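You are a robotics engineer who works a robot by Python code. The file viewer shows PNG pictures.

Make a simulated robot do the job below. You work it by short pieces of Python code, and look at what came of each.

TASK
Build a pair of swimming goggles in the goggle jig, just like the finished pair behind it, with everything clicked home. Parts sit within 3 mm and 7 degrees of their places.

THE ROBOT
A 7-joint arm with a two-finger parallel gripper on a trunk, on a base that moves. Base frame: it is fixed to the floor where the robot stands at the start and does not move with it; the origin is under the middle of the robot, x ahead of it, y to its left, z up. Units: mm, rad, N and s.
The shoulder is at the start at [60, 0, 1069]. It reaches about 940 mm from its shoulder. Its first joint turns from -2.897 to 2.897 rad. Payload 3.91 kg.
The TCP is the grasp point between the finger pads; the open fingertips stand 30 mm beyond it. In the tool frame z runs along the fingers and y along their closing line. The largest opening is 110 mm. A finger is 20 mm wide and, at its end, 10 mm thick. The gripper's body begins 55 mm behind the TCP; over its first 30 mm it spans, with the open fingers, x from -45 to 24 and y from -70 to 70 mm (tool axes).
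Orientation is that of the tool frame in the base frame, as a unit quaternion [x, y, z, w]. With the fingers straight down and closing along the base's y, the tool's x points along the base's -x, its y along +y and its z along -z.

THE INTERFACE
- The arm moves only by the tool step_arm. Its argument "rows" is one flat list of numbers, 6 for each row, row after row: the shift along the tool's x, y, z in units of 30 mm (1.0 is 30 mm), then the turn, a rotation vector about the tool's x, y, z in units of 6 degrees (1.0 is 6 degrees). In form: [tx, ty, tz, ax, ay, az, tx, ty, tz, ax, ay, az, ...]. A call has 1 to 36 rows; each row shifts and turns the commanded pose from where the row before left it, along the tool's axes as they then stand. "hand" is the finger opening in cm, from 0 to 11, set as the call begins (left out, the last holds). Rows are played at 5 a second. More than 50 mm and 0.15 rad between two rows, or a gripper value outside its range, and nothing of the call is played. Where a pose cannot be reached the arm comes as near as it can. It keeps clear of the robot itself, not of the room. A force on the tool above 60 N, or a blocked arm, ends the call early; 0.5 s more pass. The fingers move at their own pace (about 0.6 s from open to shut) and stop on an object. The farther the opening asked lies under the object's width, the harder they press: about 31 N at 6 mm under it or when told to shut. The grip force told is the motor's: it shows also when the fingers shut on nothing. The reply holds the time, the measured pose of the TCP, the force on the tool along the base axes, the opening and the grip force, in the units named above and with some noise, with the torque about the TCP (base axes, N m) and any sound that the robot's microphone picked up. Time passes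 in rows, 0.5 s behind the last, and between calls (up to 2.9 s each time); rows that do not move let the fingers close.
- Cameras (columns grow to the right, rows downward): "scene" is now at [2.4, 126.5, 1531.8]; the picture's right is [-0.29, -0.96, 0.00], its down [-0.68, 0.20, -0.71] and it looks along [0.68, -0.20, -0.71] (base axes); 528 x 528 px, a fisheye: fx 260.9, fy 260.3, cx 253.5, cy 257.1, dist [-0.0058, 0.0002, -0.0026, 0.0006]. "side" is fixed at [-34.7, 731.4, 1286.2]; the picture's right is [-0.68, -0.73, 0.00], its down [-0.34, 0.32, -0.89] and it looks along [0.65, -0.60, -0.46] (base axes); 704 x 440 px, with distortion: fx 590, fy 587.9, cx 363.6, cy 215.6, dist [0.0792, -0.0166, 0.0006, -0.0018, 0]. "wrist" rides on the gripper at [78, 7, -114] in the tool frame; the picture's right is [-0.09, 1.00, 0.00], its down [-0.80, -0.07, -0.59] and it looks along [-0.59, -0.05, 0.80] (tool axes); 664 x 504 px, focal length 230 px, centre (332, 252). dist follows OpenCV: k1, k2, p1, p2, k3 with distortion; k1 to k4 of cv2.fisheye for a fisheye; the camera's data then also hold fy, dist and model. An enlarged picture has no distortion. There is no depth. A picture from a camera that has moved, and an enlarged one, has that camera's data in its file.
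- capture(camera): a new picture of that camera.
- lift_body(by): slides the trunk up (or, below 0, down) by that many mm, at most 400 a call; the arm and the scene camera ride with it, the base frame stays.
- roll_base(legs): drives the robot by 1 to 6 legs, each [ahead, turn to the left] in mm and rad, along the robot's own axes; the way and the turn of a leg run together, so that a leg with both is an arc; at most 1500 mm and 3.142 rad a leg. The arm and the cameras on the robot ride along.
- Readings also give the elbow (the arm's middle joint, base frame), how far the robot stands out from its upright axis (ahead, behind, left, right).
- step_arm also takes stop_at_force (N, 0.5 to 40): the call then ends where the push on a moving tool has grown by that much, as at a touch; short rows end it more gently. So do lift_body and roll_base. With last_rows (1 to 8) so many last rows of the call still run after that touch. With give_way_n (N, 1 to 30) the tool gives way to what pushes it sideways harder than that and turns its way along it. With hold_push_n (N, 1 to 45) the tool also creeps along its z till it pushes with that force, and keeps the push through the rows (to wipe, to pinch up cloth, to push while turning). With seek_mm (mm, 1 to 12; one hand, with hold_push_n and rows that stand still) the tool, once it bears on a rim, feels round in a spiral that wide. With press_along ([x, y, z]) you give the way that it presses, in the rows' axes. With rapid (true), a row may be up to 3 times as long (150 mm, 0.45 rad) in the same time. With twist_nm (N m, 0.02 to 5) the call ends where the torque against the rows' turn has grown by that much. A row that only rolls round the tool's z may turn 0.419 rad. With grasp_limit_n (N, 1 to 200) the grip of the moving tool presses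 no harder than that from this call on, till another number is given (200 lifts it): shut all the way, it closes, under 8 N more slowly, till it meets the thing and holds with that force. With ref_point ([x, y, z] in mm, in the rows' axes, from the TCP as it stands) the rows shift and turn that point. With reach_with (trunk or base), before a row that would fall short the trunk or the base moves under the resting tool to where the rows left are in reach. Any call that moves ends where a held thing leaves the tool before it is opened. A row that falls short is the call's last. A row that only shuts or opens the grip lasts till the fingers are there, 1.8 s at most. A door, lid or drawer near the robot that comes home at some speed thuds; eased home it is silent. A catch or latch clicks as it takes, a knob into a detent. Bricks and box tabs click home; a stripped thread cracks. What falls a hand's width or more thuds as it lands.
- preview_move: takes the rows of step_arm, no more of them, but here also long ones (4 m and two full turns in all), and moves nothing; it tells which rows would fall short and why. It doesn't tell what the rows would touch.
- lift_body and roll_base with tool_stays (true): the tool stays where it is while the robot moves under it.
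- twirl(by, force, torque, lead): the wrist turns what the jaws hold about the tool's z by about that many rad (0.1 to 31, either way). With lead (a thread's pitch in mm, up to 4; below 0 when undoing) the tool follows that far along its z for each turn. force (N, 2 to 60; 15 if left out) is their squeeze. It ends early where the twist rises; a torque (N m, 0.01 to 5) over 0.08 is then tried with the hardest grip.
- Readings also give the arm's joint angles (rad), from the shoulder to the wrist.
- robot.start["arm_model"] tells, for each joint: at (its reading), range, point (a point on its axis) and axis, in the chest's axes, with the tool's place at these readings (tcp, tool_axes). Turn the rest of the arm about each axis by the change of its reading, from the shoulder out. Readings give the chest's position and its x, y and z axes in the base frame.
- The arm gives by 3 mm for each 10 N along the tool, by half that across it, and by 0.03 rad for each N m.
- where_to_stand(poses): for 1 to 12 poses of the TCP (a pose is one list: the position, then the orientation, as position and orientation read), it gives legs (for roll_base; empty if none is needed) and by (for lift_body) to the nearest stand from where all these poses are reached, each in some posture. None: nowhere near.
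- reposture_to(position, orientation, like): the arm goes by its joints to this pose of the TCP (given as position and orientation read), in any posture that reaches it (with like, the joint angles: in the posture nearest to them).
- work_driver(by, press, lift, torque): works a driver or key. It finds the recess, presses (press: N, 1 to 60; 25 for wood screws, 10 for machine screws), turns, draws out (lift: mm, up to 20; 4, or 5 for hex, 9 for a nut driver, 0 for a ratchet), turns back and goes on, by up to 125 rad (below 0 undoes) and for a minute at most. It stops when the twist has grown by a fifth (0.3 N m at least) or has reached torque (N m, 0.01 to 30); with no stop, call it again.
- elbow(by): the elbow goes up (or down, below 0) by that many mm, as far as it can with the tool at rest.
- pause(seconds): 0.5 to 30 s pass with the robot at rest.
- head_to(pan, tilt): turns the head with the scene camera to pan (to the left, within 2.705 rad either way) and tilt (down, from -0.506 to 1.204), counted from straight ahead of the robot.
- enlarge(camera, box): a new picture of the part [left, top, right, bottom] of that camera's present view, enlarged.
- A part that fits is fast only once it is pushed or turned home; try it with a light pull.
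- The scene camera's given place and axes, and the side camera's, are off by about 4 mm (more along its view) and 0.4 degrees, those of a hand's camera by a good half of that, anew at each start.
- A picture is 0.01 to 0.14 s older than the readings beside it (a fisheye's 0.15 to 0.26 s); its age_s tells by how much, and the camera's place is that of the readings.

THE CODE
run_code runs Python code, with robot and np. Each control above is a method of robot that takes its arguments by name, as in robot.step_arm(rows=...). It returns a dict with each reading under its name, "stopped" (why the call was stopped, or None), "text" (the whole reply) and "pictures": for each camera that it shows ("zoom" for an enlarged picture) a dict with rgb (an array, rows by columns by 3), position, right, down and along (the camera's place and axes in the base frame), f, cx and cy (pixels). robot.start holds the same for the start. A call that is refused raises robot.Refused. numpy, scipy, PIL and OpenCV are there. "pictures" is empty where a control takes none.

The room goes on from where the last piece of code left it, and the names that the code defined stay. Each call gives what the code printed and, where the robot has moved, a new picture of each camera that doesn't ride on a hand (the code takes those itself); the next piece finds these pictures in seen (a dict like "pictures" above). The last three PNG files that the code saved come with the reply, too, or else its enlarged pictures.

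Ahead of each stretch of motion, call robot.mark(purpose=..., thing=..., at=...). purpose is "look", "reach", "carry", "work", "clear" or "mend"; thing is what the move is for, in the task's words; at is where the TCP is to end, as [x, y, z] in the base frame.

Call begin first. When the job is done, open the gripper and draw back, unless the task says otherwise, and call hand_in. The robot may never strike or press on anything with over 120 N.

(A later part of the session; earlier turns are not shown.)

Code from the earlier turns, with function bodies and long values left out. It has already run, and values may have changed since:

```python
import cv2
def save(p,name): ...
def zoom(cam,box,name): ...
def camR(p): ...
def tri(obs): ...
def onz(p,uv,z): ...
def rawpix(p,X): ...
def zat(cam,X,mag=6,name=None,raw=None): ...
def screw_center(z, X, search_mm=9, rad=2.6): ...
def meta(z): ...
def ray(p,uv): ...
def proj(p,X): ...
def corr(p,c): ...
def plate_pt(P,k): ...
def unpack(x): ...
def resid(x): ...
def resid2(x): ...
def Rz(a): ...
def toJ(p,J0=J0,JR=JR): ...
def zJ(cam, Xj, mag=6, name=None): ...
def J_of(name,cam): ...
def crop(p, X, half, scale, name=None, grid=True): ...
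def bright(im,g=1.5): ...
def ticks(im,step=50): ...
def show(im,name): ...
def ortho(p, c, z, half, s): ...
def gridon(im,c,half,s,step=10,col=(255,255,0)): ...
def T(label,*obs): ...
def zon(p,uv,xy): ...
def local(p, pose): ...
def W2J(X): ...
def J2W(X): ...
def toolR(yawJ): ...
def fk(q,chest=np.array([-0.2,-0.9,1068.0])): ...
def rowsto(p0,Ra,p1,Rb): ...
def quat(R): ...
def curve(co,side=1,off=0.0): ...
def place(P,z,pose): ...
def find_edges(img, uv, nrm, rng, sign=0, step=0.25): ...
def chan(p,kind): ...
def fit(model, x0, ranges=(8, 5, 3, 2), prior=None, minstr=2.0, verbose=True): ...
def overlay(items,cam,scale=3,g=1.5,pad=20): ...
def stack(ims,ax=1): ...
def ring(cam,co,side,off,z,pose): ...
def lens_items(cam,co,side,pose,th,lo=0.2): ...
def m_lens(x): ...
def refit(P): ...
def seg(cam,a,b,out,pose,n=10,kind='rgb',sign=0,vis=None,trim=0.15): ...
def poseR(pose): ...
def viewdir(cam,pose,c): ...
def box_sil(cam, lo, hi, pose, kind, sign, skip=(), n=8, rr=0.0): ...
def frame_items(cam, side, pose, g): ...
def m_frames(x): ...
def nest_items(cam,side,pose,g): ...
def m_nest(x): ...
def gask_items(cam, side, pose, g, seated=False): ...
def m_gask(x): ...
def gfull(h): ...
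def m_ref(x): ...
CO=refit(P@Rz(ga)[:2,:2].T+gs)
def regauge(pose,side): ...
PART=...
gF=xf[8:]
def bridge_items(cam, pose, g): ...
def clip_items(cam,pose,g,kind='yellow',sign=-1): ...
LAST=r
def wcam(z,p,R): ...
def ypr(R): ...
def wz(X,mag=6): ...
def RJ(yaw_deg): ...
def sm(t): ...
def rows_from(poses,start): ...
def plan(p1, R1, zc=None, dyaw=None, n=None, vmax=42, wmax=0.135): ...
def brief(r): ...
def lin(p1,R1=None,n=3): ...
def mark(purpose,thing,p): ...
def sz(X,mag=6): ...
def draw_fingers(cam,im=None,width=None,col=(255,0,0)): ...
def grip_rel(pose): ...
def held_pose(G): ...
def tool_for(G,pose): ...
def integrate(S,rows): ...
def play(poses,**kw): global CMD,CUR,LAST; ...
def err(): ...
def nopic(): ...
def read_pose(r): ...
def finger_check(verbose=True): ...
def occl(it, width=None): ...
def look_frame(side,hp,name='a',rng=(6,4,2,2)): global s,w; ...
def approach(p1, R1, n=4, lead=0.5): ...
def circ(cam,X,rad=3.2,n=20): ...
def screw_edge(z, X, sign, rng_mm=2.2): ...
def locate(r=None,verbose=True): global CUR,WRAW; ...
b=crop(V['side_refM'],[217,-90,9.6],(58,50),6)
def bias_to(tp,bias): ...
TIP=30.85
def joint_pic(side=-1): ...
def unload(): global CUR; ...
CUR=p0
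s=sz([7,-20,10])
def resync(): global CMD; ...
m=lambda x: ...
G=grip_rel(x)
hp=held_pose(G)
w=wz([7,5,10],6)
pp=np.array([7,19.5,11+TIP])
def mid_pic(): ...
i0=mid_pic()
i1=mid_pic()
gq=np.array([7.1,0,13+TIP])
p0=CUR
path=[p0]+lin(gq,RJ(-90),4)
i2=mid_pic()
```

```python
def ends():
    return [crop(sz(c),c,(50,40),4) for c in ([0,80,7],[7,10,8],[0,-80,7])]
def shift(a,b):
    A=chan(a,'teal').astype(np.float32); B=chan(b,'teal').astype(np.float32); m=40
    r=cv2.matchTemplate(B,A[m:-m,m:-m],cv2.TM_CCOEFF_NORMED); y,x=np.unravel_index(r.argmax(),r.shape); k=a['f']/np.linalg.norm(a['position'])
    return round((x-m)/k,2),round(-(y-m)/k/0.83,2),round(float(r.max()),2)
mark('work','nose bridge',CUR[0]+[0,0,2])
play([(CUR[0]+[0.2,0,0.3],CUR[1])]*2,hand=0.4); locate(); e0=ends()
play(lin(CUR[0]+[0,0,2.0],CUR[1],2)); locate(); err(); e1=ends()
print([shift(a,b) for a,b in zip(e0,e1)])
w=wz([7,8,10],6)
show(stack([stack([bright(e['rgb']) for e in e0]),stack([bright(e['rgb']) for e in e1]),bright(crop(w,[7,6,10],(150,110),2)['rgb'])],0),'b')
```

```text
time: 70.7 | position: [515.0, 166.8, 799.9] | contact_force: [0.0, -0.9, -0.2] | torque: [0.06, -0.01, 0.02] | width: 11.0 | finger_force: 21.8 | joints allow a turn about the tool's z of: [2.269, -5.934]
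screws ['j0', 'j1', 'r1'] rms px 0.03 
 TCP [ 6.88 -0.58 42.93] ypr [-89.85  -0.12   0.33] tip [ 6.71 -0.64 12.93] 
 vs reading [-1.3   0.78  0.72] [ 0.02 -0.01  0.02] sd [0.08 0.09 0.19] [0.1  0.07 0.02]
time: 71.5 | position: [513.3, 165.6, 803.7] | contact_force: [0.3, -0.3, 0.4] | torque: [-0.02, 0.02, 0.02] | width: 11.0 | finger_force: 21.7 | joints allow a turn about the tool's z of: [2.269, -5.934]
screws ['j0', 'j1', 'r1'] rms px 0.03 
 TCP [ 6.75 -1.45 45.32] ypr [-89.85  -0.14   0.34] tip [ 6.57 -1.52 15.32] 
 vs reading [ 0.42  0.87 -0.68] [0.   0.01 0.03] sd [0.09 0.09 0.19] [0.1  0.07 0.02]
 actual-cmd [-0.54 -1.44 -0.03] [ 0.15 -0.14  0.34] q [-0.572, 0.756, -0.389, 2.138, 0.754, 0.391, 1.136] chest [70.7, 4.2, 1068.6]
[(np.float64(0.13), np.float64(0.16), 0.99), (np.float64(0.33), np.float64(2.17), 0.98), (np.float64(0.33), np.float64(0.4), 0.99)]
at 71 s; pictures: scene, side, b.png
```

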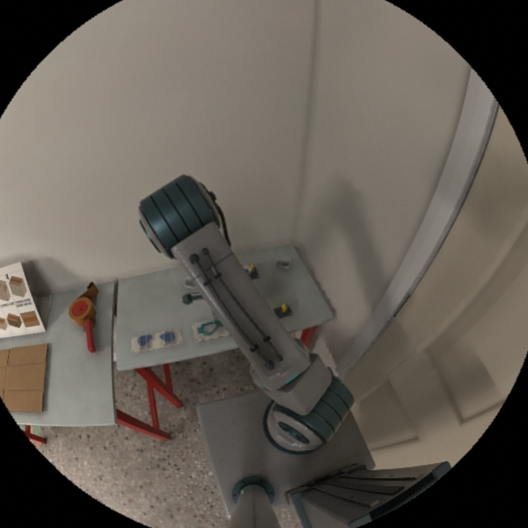

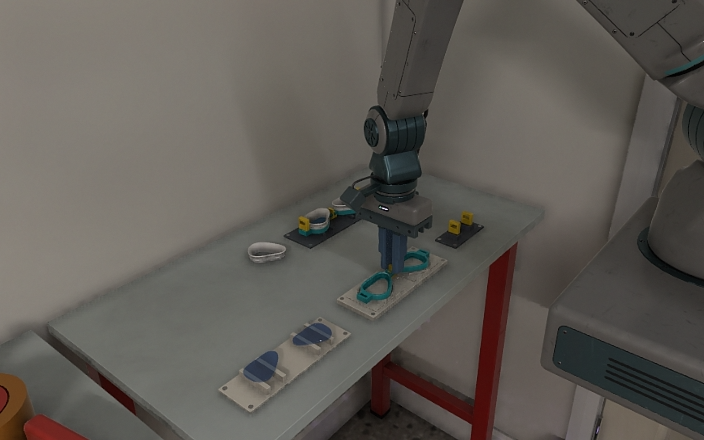

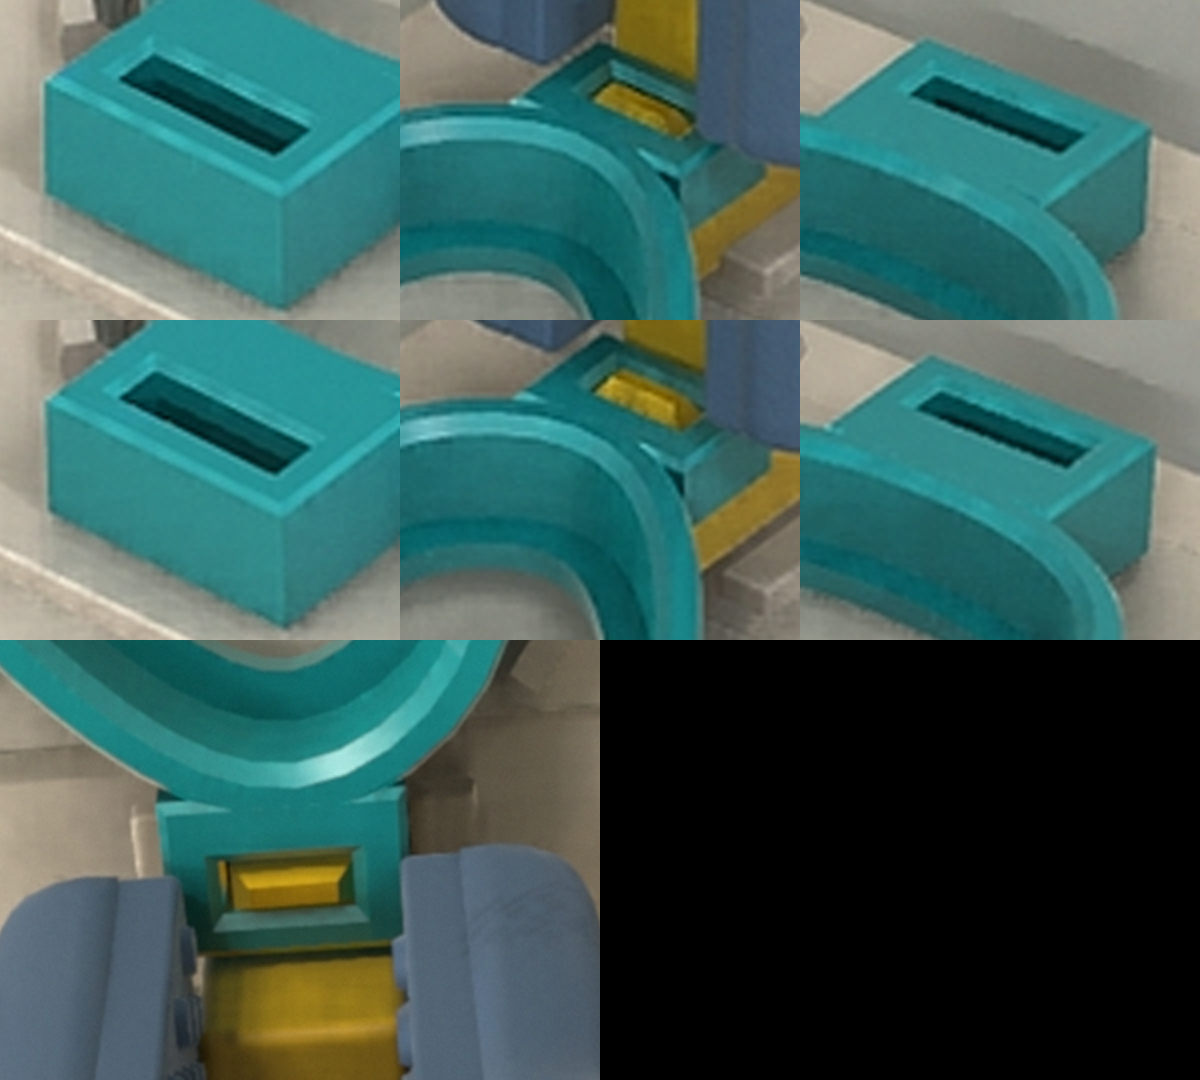

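```python
mark('work','nose bridge',CUR[0]+[0.1,1.1,-2.4])
play(lin(CUR[0]+[0.1,1.5,-0.2],CUR[1],2)); locate(); err()
dy=-0.35-CUR[0][1]
if abs(dy)<0.7:
    play(lin(CUR[0]+[0,dy*0.5,42.9-CUR[0][2]-0.3],CUR[1],2)); locate(); err()
e2=ends(); print([shift(a,b) for a,b in zip(e0,e2)]); w=wz([7,8,10],6)
show(stack([stack([bright(e['rgb']) for e in e0]),stack([bright(e['rgb']) for e in e2]),bright(crop(w,[7,6,10],(150,110),2)['rgb'])],0),'b')
```

```text
time: 72.1 | position: [513.9, 168.0, 802.9] | contact_force: [0.0, 0.1, -0.6] | torque: [-0.02, 0.01, 0.01] | width: 11.0 | finger_force: 22.3 | joints allow a turn about the tool's z of: [2.269, -5.934]
screws ['j0', 'j1', 'r1'] rms px 0.03 
 TCP [ 7.18  0.09 45.22] ypr [-89.84  -0.14   0.33] tip [ 7.01  0.02 15.22] 
 vs reading [-0.08  0.11  0.01] [-0.   -0.   -0.13] sd [0.09 0.09 0.19] [0.1  0.07 0.02]
 actual-cmd [-0.21 -1.4   0.06] [ 0.16 -0.14  0.33] q [-0.576, 0.757, -0.391, 2.136, 0.752, 0.393, 1.14] chest [70.7, 4.3, 1068.6]
time: 72.7 | position: [515.2, 168.2, 801.1] | contact_force: [-1.3, 0.2, -0.9] | torque: [0.01, 0.06, 0.02] | width: 11.0 | finger_force: 22.0 | joints allow a turn about the tool's z of: [2.269, -5.934]
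screws ['j0', 'j1', 'r1'] rms px 0.04 
 TCP [ 7.71  0.1  42.97] ypr [-89.85  -0.07   0.42] tip [ 7.49  0.06 12.97] 
 vs reading [-0.87  0.1  -0.43] [-0.02  0.01  0.03] sd [0.08 0.09 0.19] [0.1  0.07 0.02]
 actual-cmd [ 0.3  -1.18  0.43] [ 0.15 -0.07  0.42] q [-0.572, 0.763, -0.387, 2.131, 0.754, 0.393, 1.138] chest [70.6, 4.3, 1068.6]
[(np.float64(-0.4), np.float64(-0.48), 1.0), (np.float64(-1.0), np.float64(0.16), 0.99), (np.float64(-0.47), np.float64(-0.24), 1.0)]
at 73 s; pictures: scene, side, b.png
```

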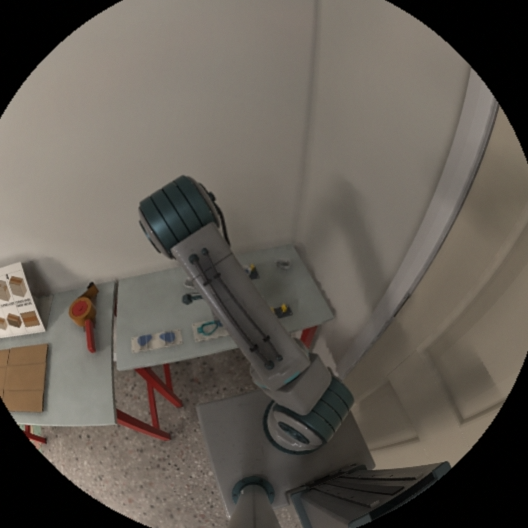

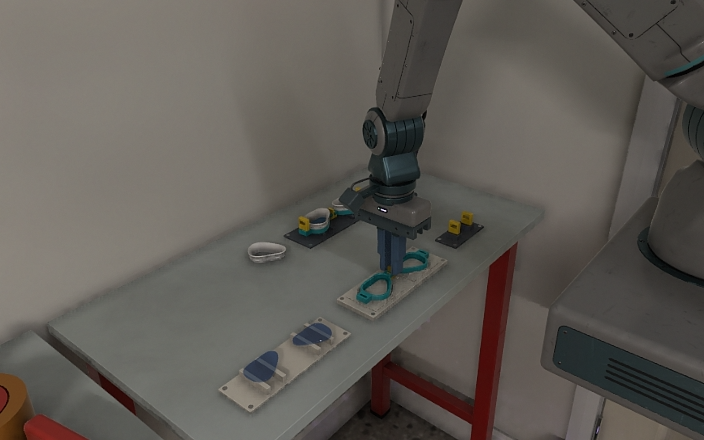

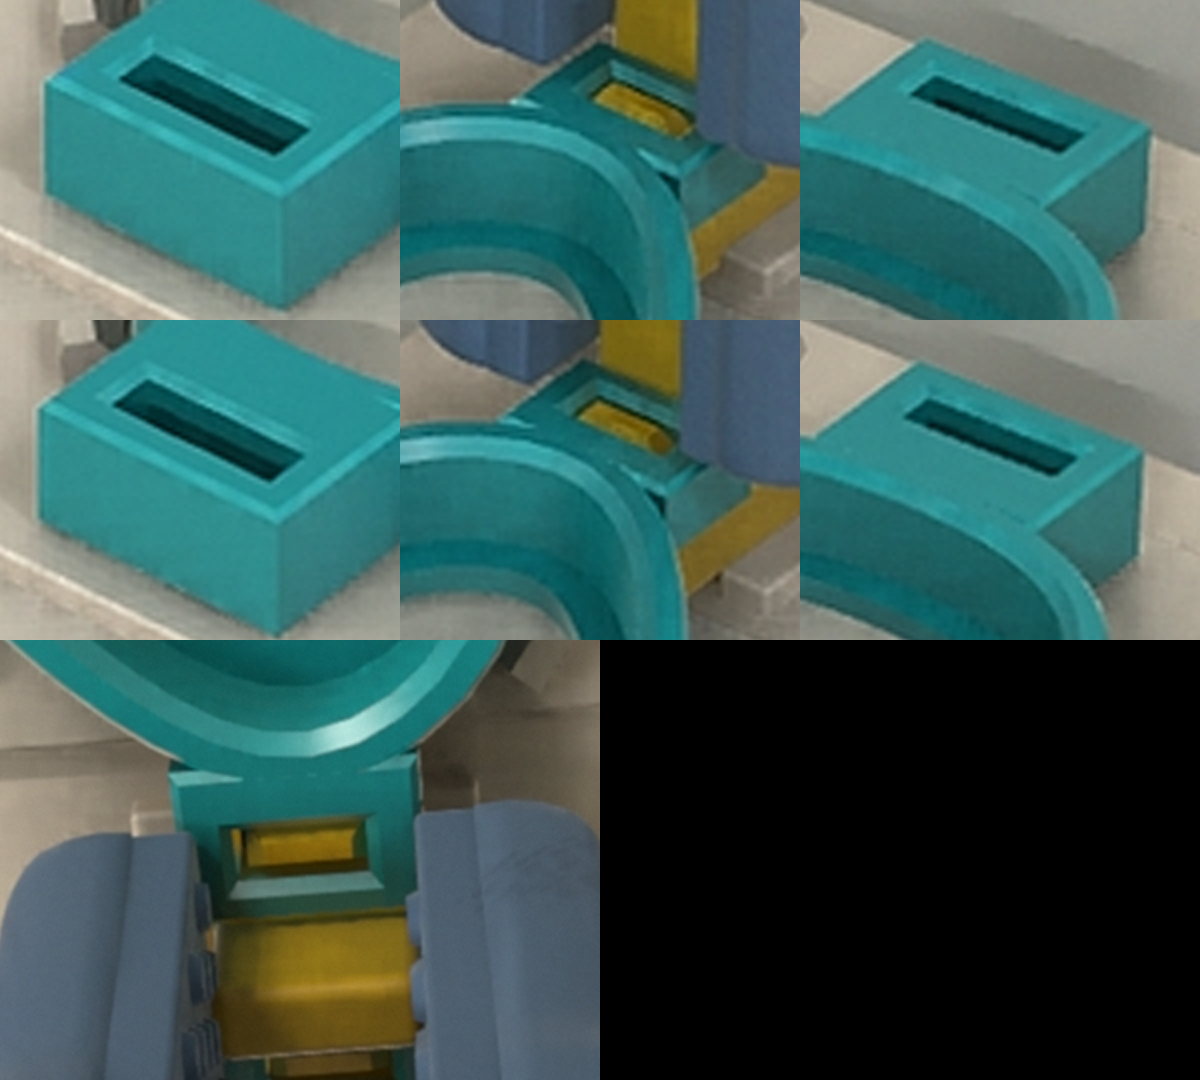

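```python
mark('clear','nose bridge',CUR[0]+[0,0,20])
play([(CUR[0]+[0,0,0.3],CUR[1])],hand=5.2)
pl=PART['lensR']; gp=np.r_[(pl[:3]+Rz(pl[3])@[-1.6,-49.5,0])[:2],37.3]
mark('reach','right lens',gp)
play(plan(bias_to(gp+[0,0,8],[0,0,0.5]),RJ(-90+np.degrees(pl[3])),zc=78,n=10)); locate(); err(); print('aim',gp+[0,0,8])
def look_lens(side,hp,name='a',rng=(6,4,2,2),prior=None):
    global w,s
    c=hp[:3]+poseR(hp)@[0,42*side,1]; w=wz(c,3.6); s=sz(c)
    m=lambda x:occl(lens_items(w,CO,side,x,2.16)+lens_items(s,CO,side,x,2.16)); x=fit(m,hp,rng,prior=prior)
    print('lens',x[:3],np.degrees(x[3:]),'centre',place(np.array([[0,43*side]]),0,x)[0])
    show(stack([overlay(m(x),w,2,pad=55),overlay(m(x),s,3,pad=55)]),name); return x
x=look_lens(-1,pl); print(pl)
def frames_now():
    out={}
    for side in (1,-1):
        sR=sz([0,43*side,6]); m=lambda x:frame_items(sR,side,np.r_[x[0],x[1],2.25,x[2]],gF); x=fit(m,[0.2,0,0],(4,3,2)); out[side]=np.r_[x[0],x[1],2.25,x[2]]; print('frame',side,x[:2],np.degrees(x[2]))
    return out
show(bright(sz([0,0,5],5)['rgb']),'b')
```

```text
time: 73.5 | position: [515.4, 168.6, 801.1] | contact_force: [0.3, -0.4, -0.2] | torque: [0.01, 0.0, 0.01] | width: 52.2 | finger_force: 0.0 | joints allow a turn about the tool's z of: [2.269, -5.934]
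time: 76.0 | position: [480.8, 345.3, 803.1] | contact_force: [-0.9, -1.0, 0.2] | torque: [0.0, 0.02, -0.01] | width: 52.2 | finger_force: 0.0 | joints allow a turn about the tool's z of: [1.745, -6.109]
screws ['r0', 'l2', 'l3'] rms px 0.04 
 TCP [ -1.84 181.33  45.31] ypr [-90.4    0.21  -0.16] tip [ -1.76 181.43  15.31] 
 vs reading [-0.73  1.18 -0.09] [-0.03 -0.07 -0.04] sd [0.11 0.21 0.32] [0.1  0.08 0.04]
 actual-cmd [ 0.69 -1.68  0.37] [-0.06  0.14  0.25] q [-0.997, 0.866, -0.482, 1.904, 0.74, 0.553, 1.592] chest [71.7, 4.4, 1069.3]
aim [ -3.   182.99  45.3 ]
  n 298 med 0.24 inl 0.82
lens [ -1.05 232.37   5.8 ] [-0.32] centre [ -1.3  189.37   5.8 ]
[ -1.24 232.48   5.9   -0.  ]
at 76 s; pictures: scene, side, a.png, b.png
```

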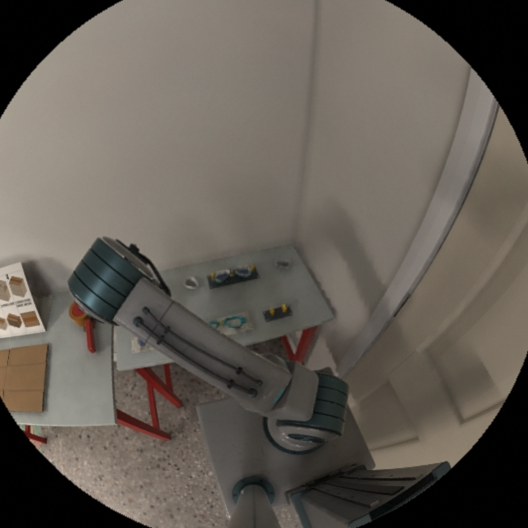

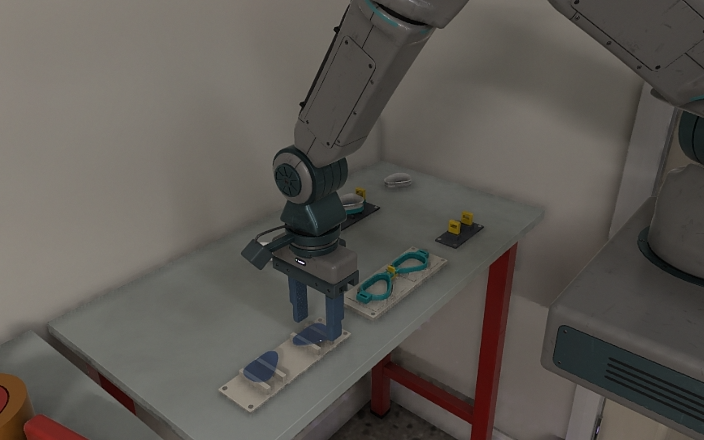

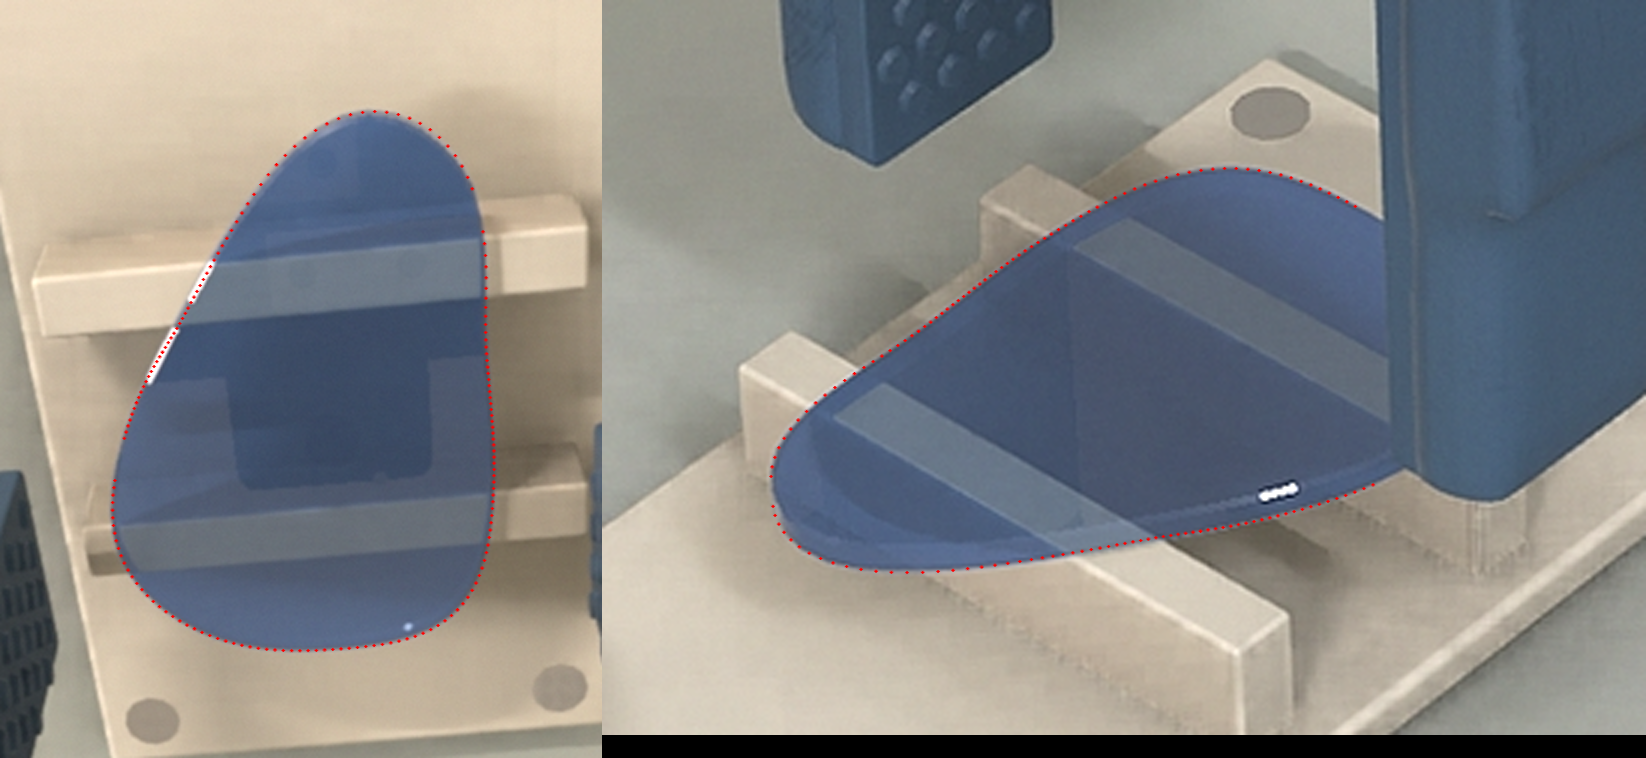

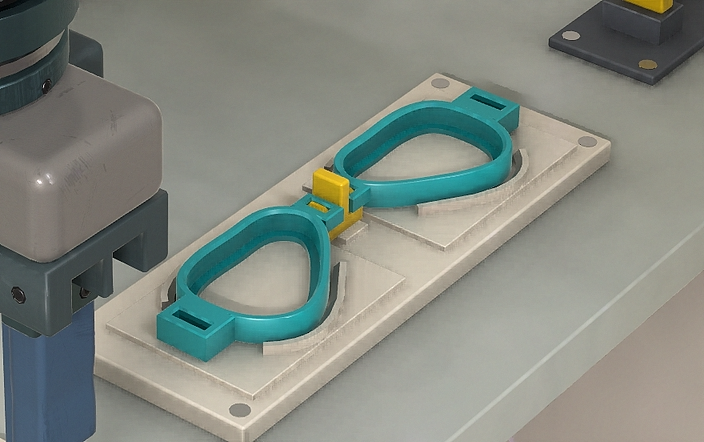

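```python
FR=frames_now()
s=sz([7,0,10]); a=crop(s,[7,0,9],(70,60),5); show(stack([bright(a['rgb']),bright(b['rgb'])]),'b')
pl=x; gp=np.r_[(pl[:3]+Rz(pl[3])@[-1.6,-49.5,0])[:2],37.15]
mark('reach','right lens',gp)
play(approach(gp,RJ(-90.3),3,0.6)); locate(); err(); finger_check(); print('aim',gp)
s=sz(gp-[0,0,30]); show(draw_fingers(crop(s,gp-[0,0,30],(170,100),4)),'a')
```

```text
n 285 med 0.23 inl 0.83
frame 1 [0.07 0.45] 0.14939171339377996
  n 337 med 0.18 inl 0.91
frame -1 [0.82 0.13] -0.020846485763260942
time: 76.9 | position: [479.5, 346.2, 794.2] | contact_force: [0.7, 0.2, 0.0] | torque: [-0.03, 0.02, -0.01] | width: 52.2 | finger_force: 0.1 | joints allow a turn about the tool's z of: [1.745, -6.109]
screws ['r0', 'l2', 'l3'] rms px 0.12 
 TCP [ -2.82 183.1   36.86] ypr [-90.39  -0.34   0.01] tip [ -2.82 182.92   6.86] 
 vs reading [-0.54  1.88  0.36] [-0.01 -0.02 -0.03] sd [0.1  0.21 0.31] [0.1  0.07 0.04]
 actual-cmd [ 0.77 -1.44  0.09] [-0.16 -0.2   0.26] q [-1.0, 0.887, -0.478, 1.894, 0.742, 0.55, 1.599] chest [71.8, 4.4, 1069.3]
 finger check (tip lower by, edge out by): [(0.41, 14), (0.19, 14)]
aim [ -2.93 182.88  37.15]
at 77 s; pictures: scene, side, b.png, a.png
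```

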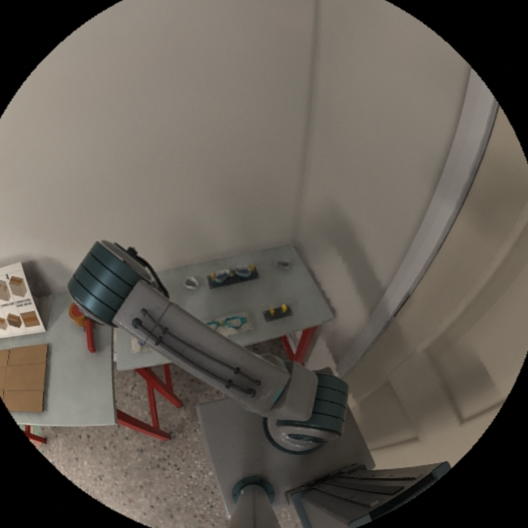

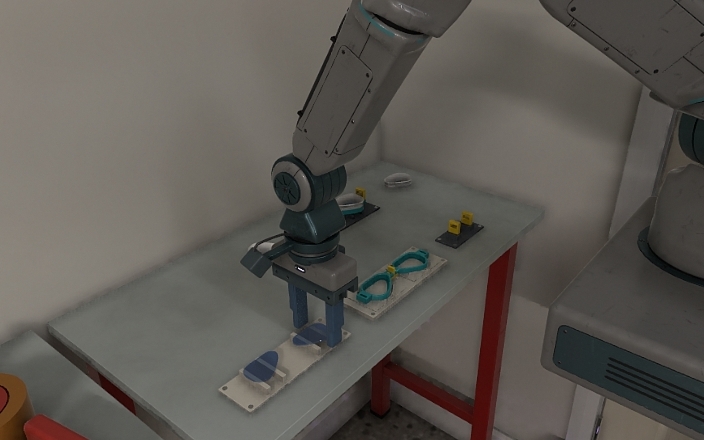

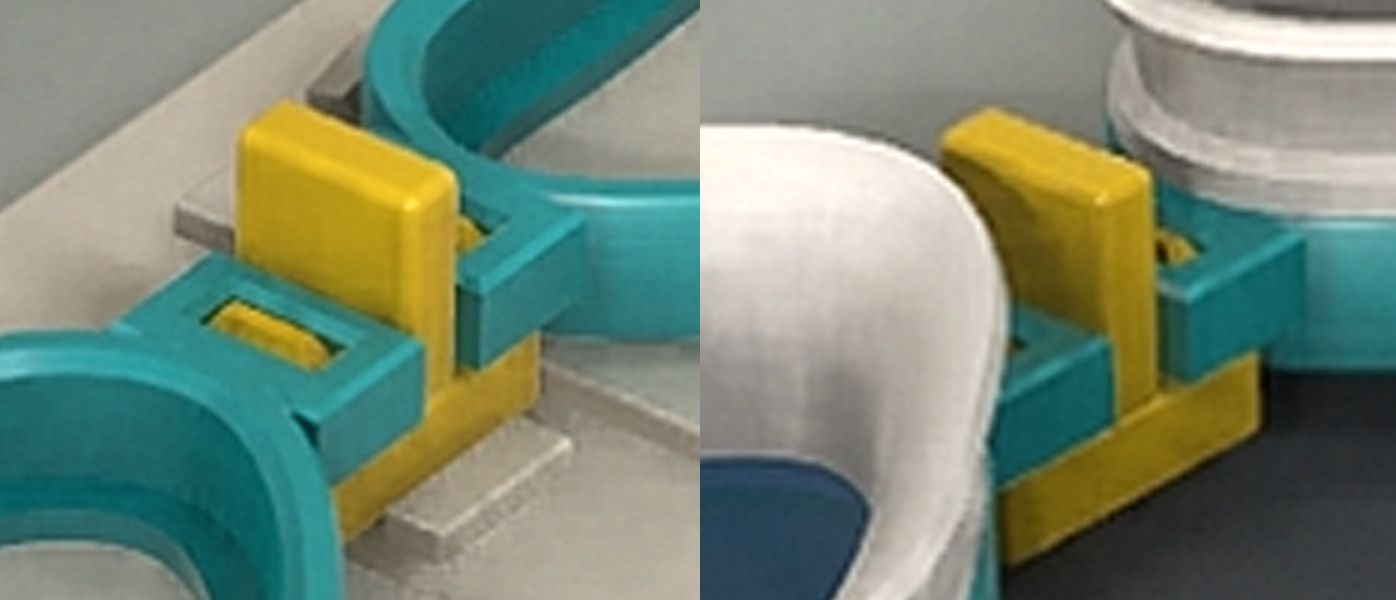

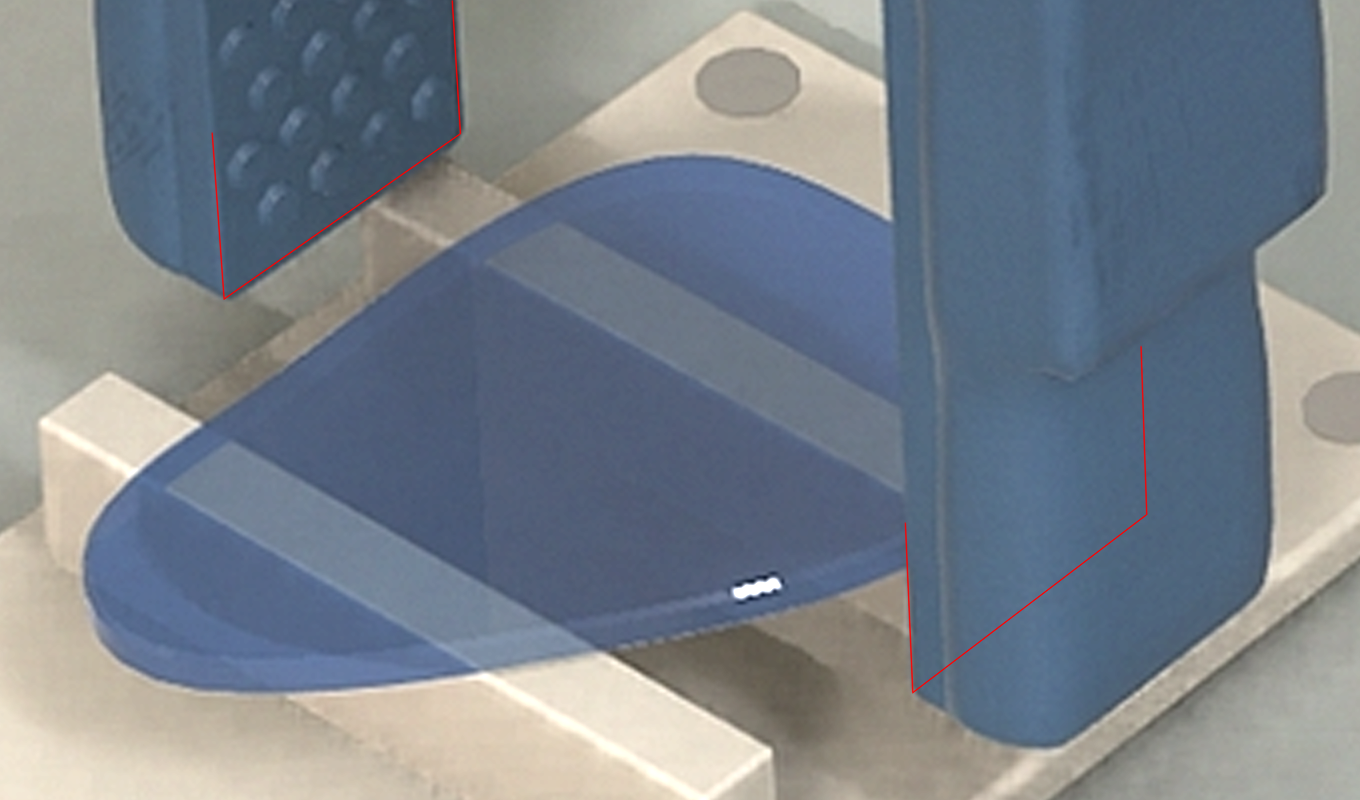

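```python
play([(CUR[0]+[0,0,0.3],CUR[1])]*3,hand=3.2,grasp_limit_n=12); locate(); err()
x=look_lens(-1,np.r_[pl,0,0]); G=grip_rel(x); print(G[0])
```

```text
time: 78.5 | position: [478.6, 348.1, 794.7] | contact_force: [0.5, 0.4, -1.3] | mean force: [-0.37, 0.46, 0.22] | torque: [-0.04, 0.0, -0.04] | width: 37.2 | finger_force: 11.2 | joints allow a turn about the tool's z of: [1.745, -6.109]
screws ['r0', 'l2'] rms px 0.04 
 TCP [ -2.73 183.84  37.05] ypr [-90.39  -0.35  -0.05] tip [ -2.7  183.65   7.05] 
 vs reading [0.18 0.61 0.05] [-0.03 -0.08 -0.03] sd [0.18 0.29 0.43] [0.11 0.09 0.06]
 actual-cmd [ 0.87 -0.7  -0.02] [-0.16 -0.22  0.2 ] q [-1.002, 0.888, -0.48, 1.89, 0.74, 0.552, 1.602] chest [71.7, 4.4, 1069.3]
  n 85 med 0.46 inl 0.64
lens [ -4.93 232.92   5.01] [ 5.45 -2.01 -3.49] centre [ -0.9  190.14   6.52]
[49.27 -2.57 31.73]
at 79 s; pictures: scene, side, a.png
```

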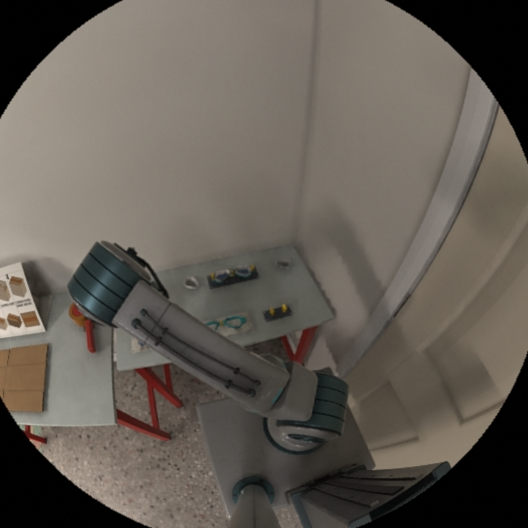

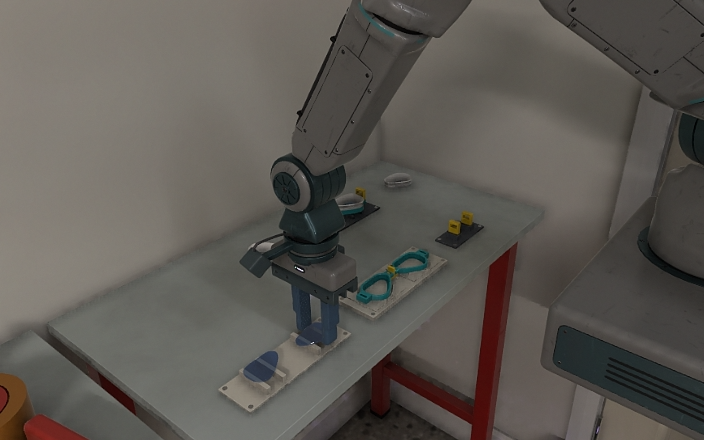

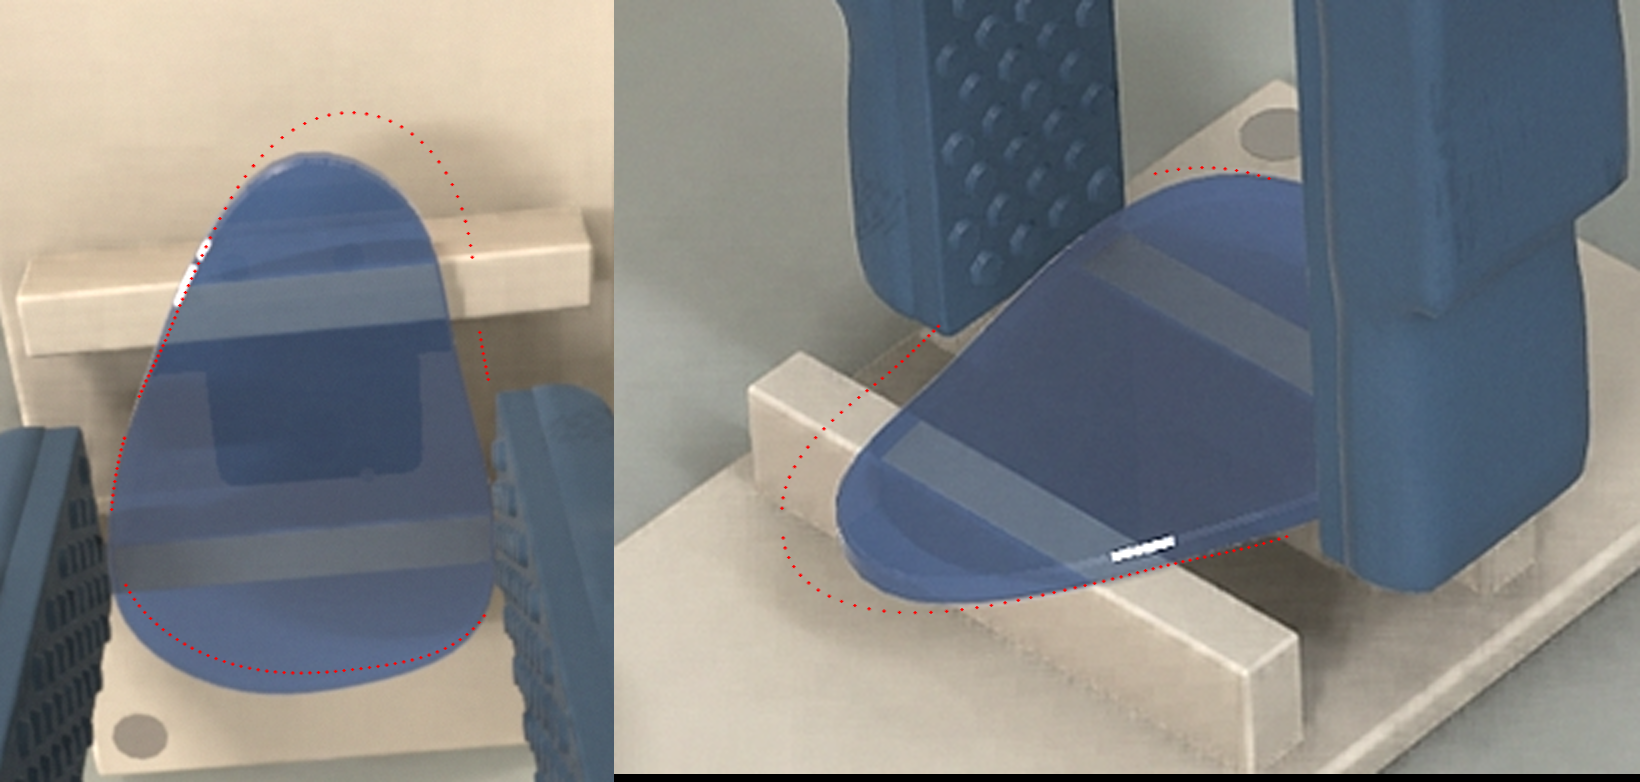

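```python
P,_=curve(CO,-1)
for d in range(-10,50,3):
    Q=(P-[0,-50])@Rz(np.radians(d))[:2,:2].T; print(d,round(Q[:,0].max()-Q[:,0].min(),2),round(Q[Q[:,0].argmax(),1],1),round(Q[Q[:,0].argmin(),1],1),end=' | ')
yw=np.radians(10); c0=np.array([-2.7,180,5.85])-Rz(yw)@[-1.6,-53,0]
x=look_lens(-1,np.r_[c0,yw],rng=(16,10,6,4,2)); x=look_lens(-1,np.r_[x,0,0],rng=(3,2)); G=grip_rel(x); print(G[0])
Q=(place(P,1,x)-CUR[0])@CUR[1]; print('contacts in tool',Q[Q[:,1].argmax()],Q[Q[:,1].argmin()])
```

```text
-10 42.48 22.6 -1.3 | -7 41.23 22.6 -1.5 | -4 39.96 22.5 -1.7 | -1 38.69 22.3 -1.9 | 2 38.36 1.9 -2.2 | 5 38.19 -0.7 -2.4 | 8 38.16 -3.0 -2.6 | 11 38.19 -3.8 -2.8 | 14 38.24 -3.7 -3.1 | 17 38.31 -4.6 -2.5 | 20 38.39 -4.5 -2.0 | 23 38.51 -3.5 -1.5 | 26 38.68 -3.5 0.2 | 29 38.89 -3.4 1.1 | 32 39.13 -3.3 1.9 | 35 39.39 -2.3 2.6 | 38 40.16 -2.2 19.2 | 41 41.29 -2.1 20.2 | 44 42.45 -1.1 21.2 | 47 43.6 -1.0 21.1 |   n 196 med 0.34 inl 0.76
lens [ -9.41 229.42   5.93] [9.21] centre [ -2.53 186.98   5.93]
  n 205 med 0.22 inl 0.84
lens [ -9.34 229.35   5.77] [ 9.08 -0.04 -0.76] centre [ -2.56 186.88   5.8 ]
[45.66 -6.96 30.99]
contacts in tool [-7.03 18.99 30.08] [ -6.79 -19.18  30.54]
at 79 s; pictures: a.png
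```

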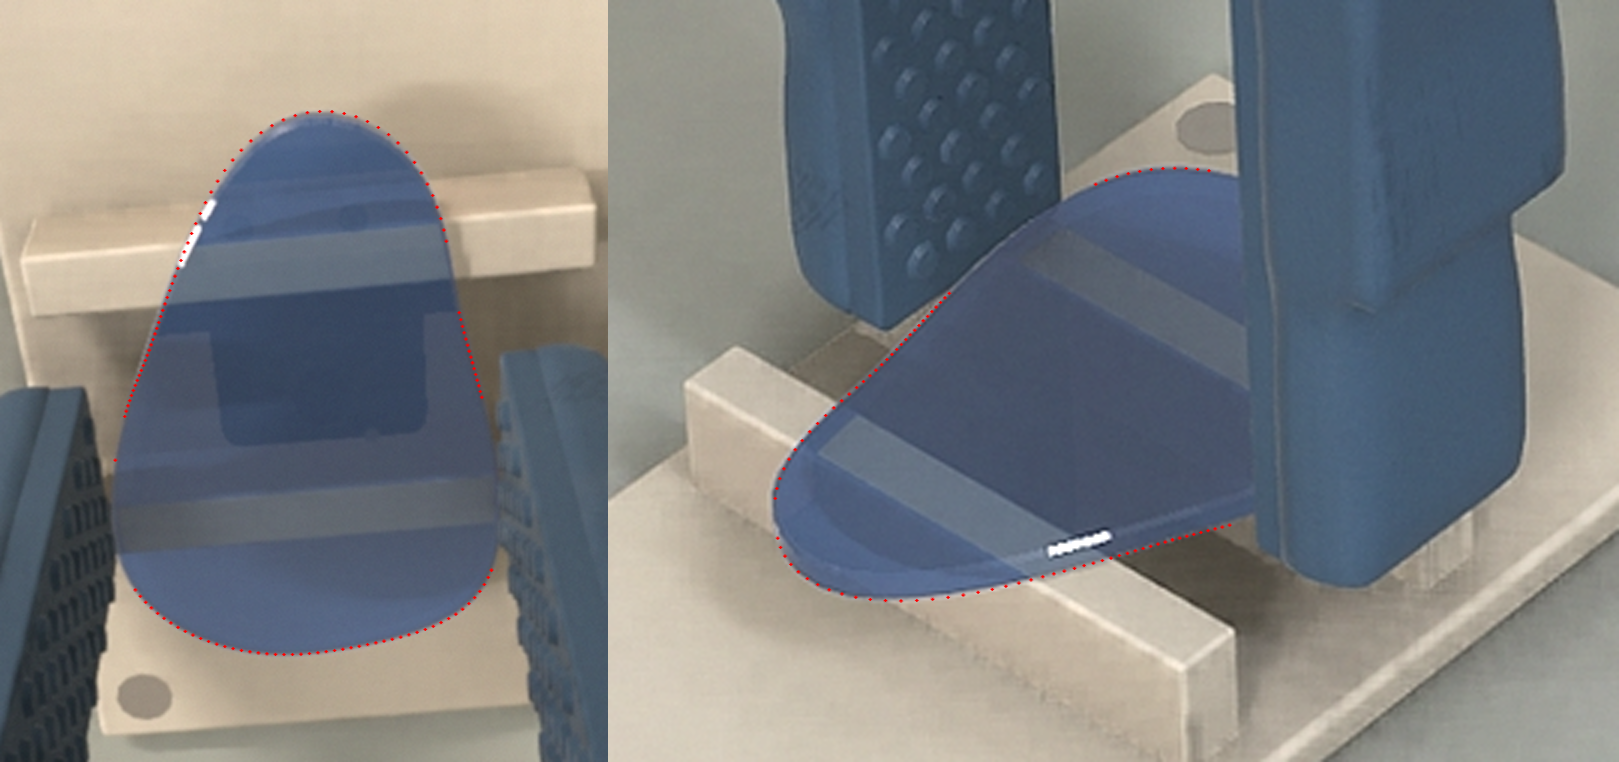

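```python
G=grip_rel(np.r_[x[:2],5.85,x[3],0,0])
tp,tR=tool_for(G,np.r_[FR[-1][:2],10.8,FR[-1][3]]); print(tp,ypr(tR))
mark('carry','right lens',tp)
play(plan(bias_to(tp+[0,0,6],[0.3,0.3,0.3]),tR,zc=72,n=13)); locate(); err(); hp=held_pose(G); print('lens by grip',hp[:3],np.degrees(hp[3:])); x=look_lens(-1,hp,rng=(5,3,2)); print(grip_rel(x)[0])
xf_=look_frame(-1,np.r_[FR[-1],0,0],'b',rng=(3,2))
```

```text
[  0.16 -45.86  42.  ] [-99.49  -0.36   0.  ]
time: 81.4 | position: [513.7, 119.5, 803.6] | contact_force: [0.4, -0.1, -0.4] | torque: [-0.02, -0.03, -0.02] | width: 37.2 | finger_force: 10.9 | joints allow a turn about the tool's z of: [2.269, -5.934]
screws ['j2', 'r1', 'r2'] rms px 0.03 
 TCP [  1.45 -47.08  46.82] ypr [-99.2   -0.2   -0.14] tip [  1.52 -47.19  16.82] 
 vs reading [1.07 0.95 0.92] [-0.04 -0.16 -0.  ] sd [0.21 0.2  0.17] [0.06 0.09 0.06]
 actual-cmd [ 1.   -0.9  -0.02] [ 0.13 -0.06  0.06] q [-0.494, 0.742, -0.417, 2.187, 0.838, 0.374, 1.11] chest [71.4, 5.6, 1069.2]
lens by grip [ 1.96 -1.01 15.75] [ 0.27  0.15 -0.14]
  n 192 med 0.35 inl 0.68
lens [ 2.23 -0.71 16.15] [ 0.24 -0.01 -0.34] centre [  2.41 -43.71  16.16]
[46.   -6.74 30.51]
  n 309 med 0.30 inl 0.74
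frame [0.46 0.24 2.27] [ 0.12 -0.26 -0.07] slot [ 7.4  -6.73  6.31] big tab [  0.63 -79.16   2.63]
at 81 s; pictures: scene, side, a.png, b.png
```

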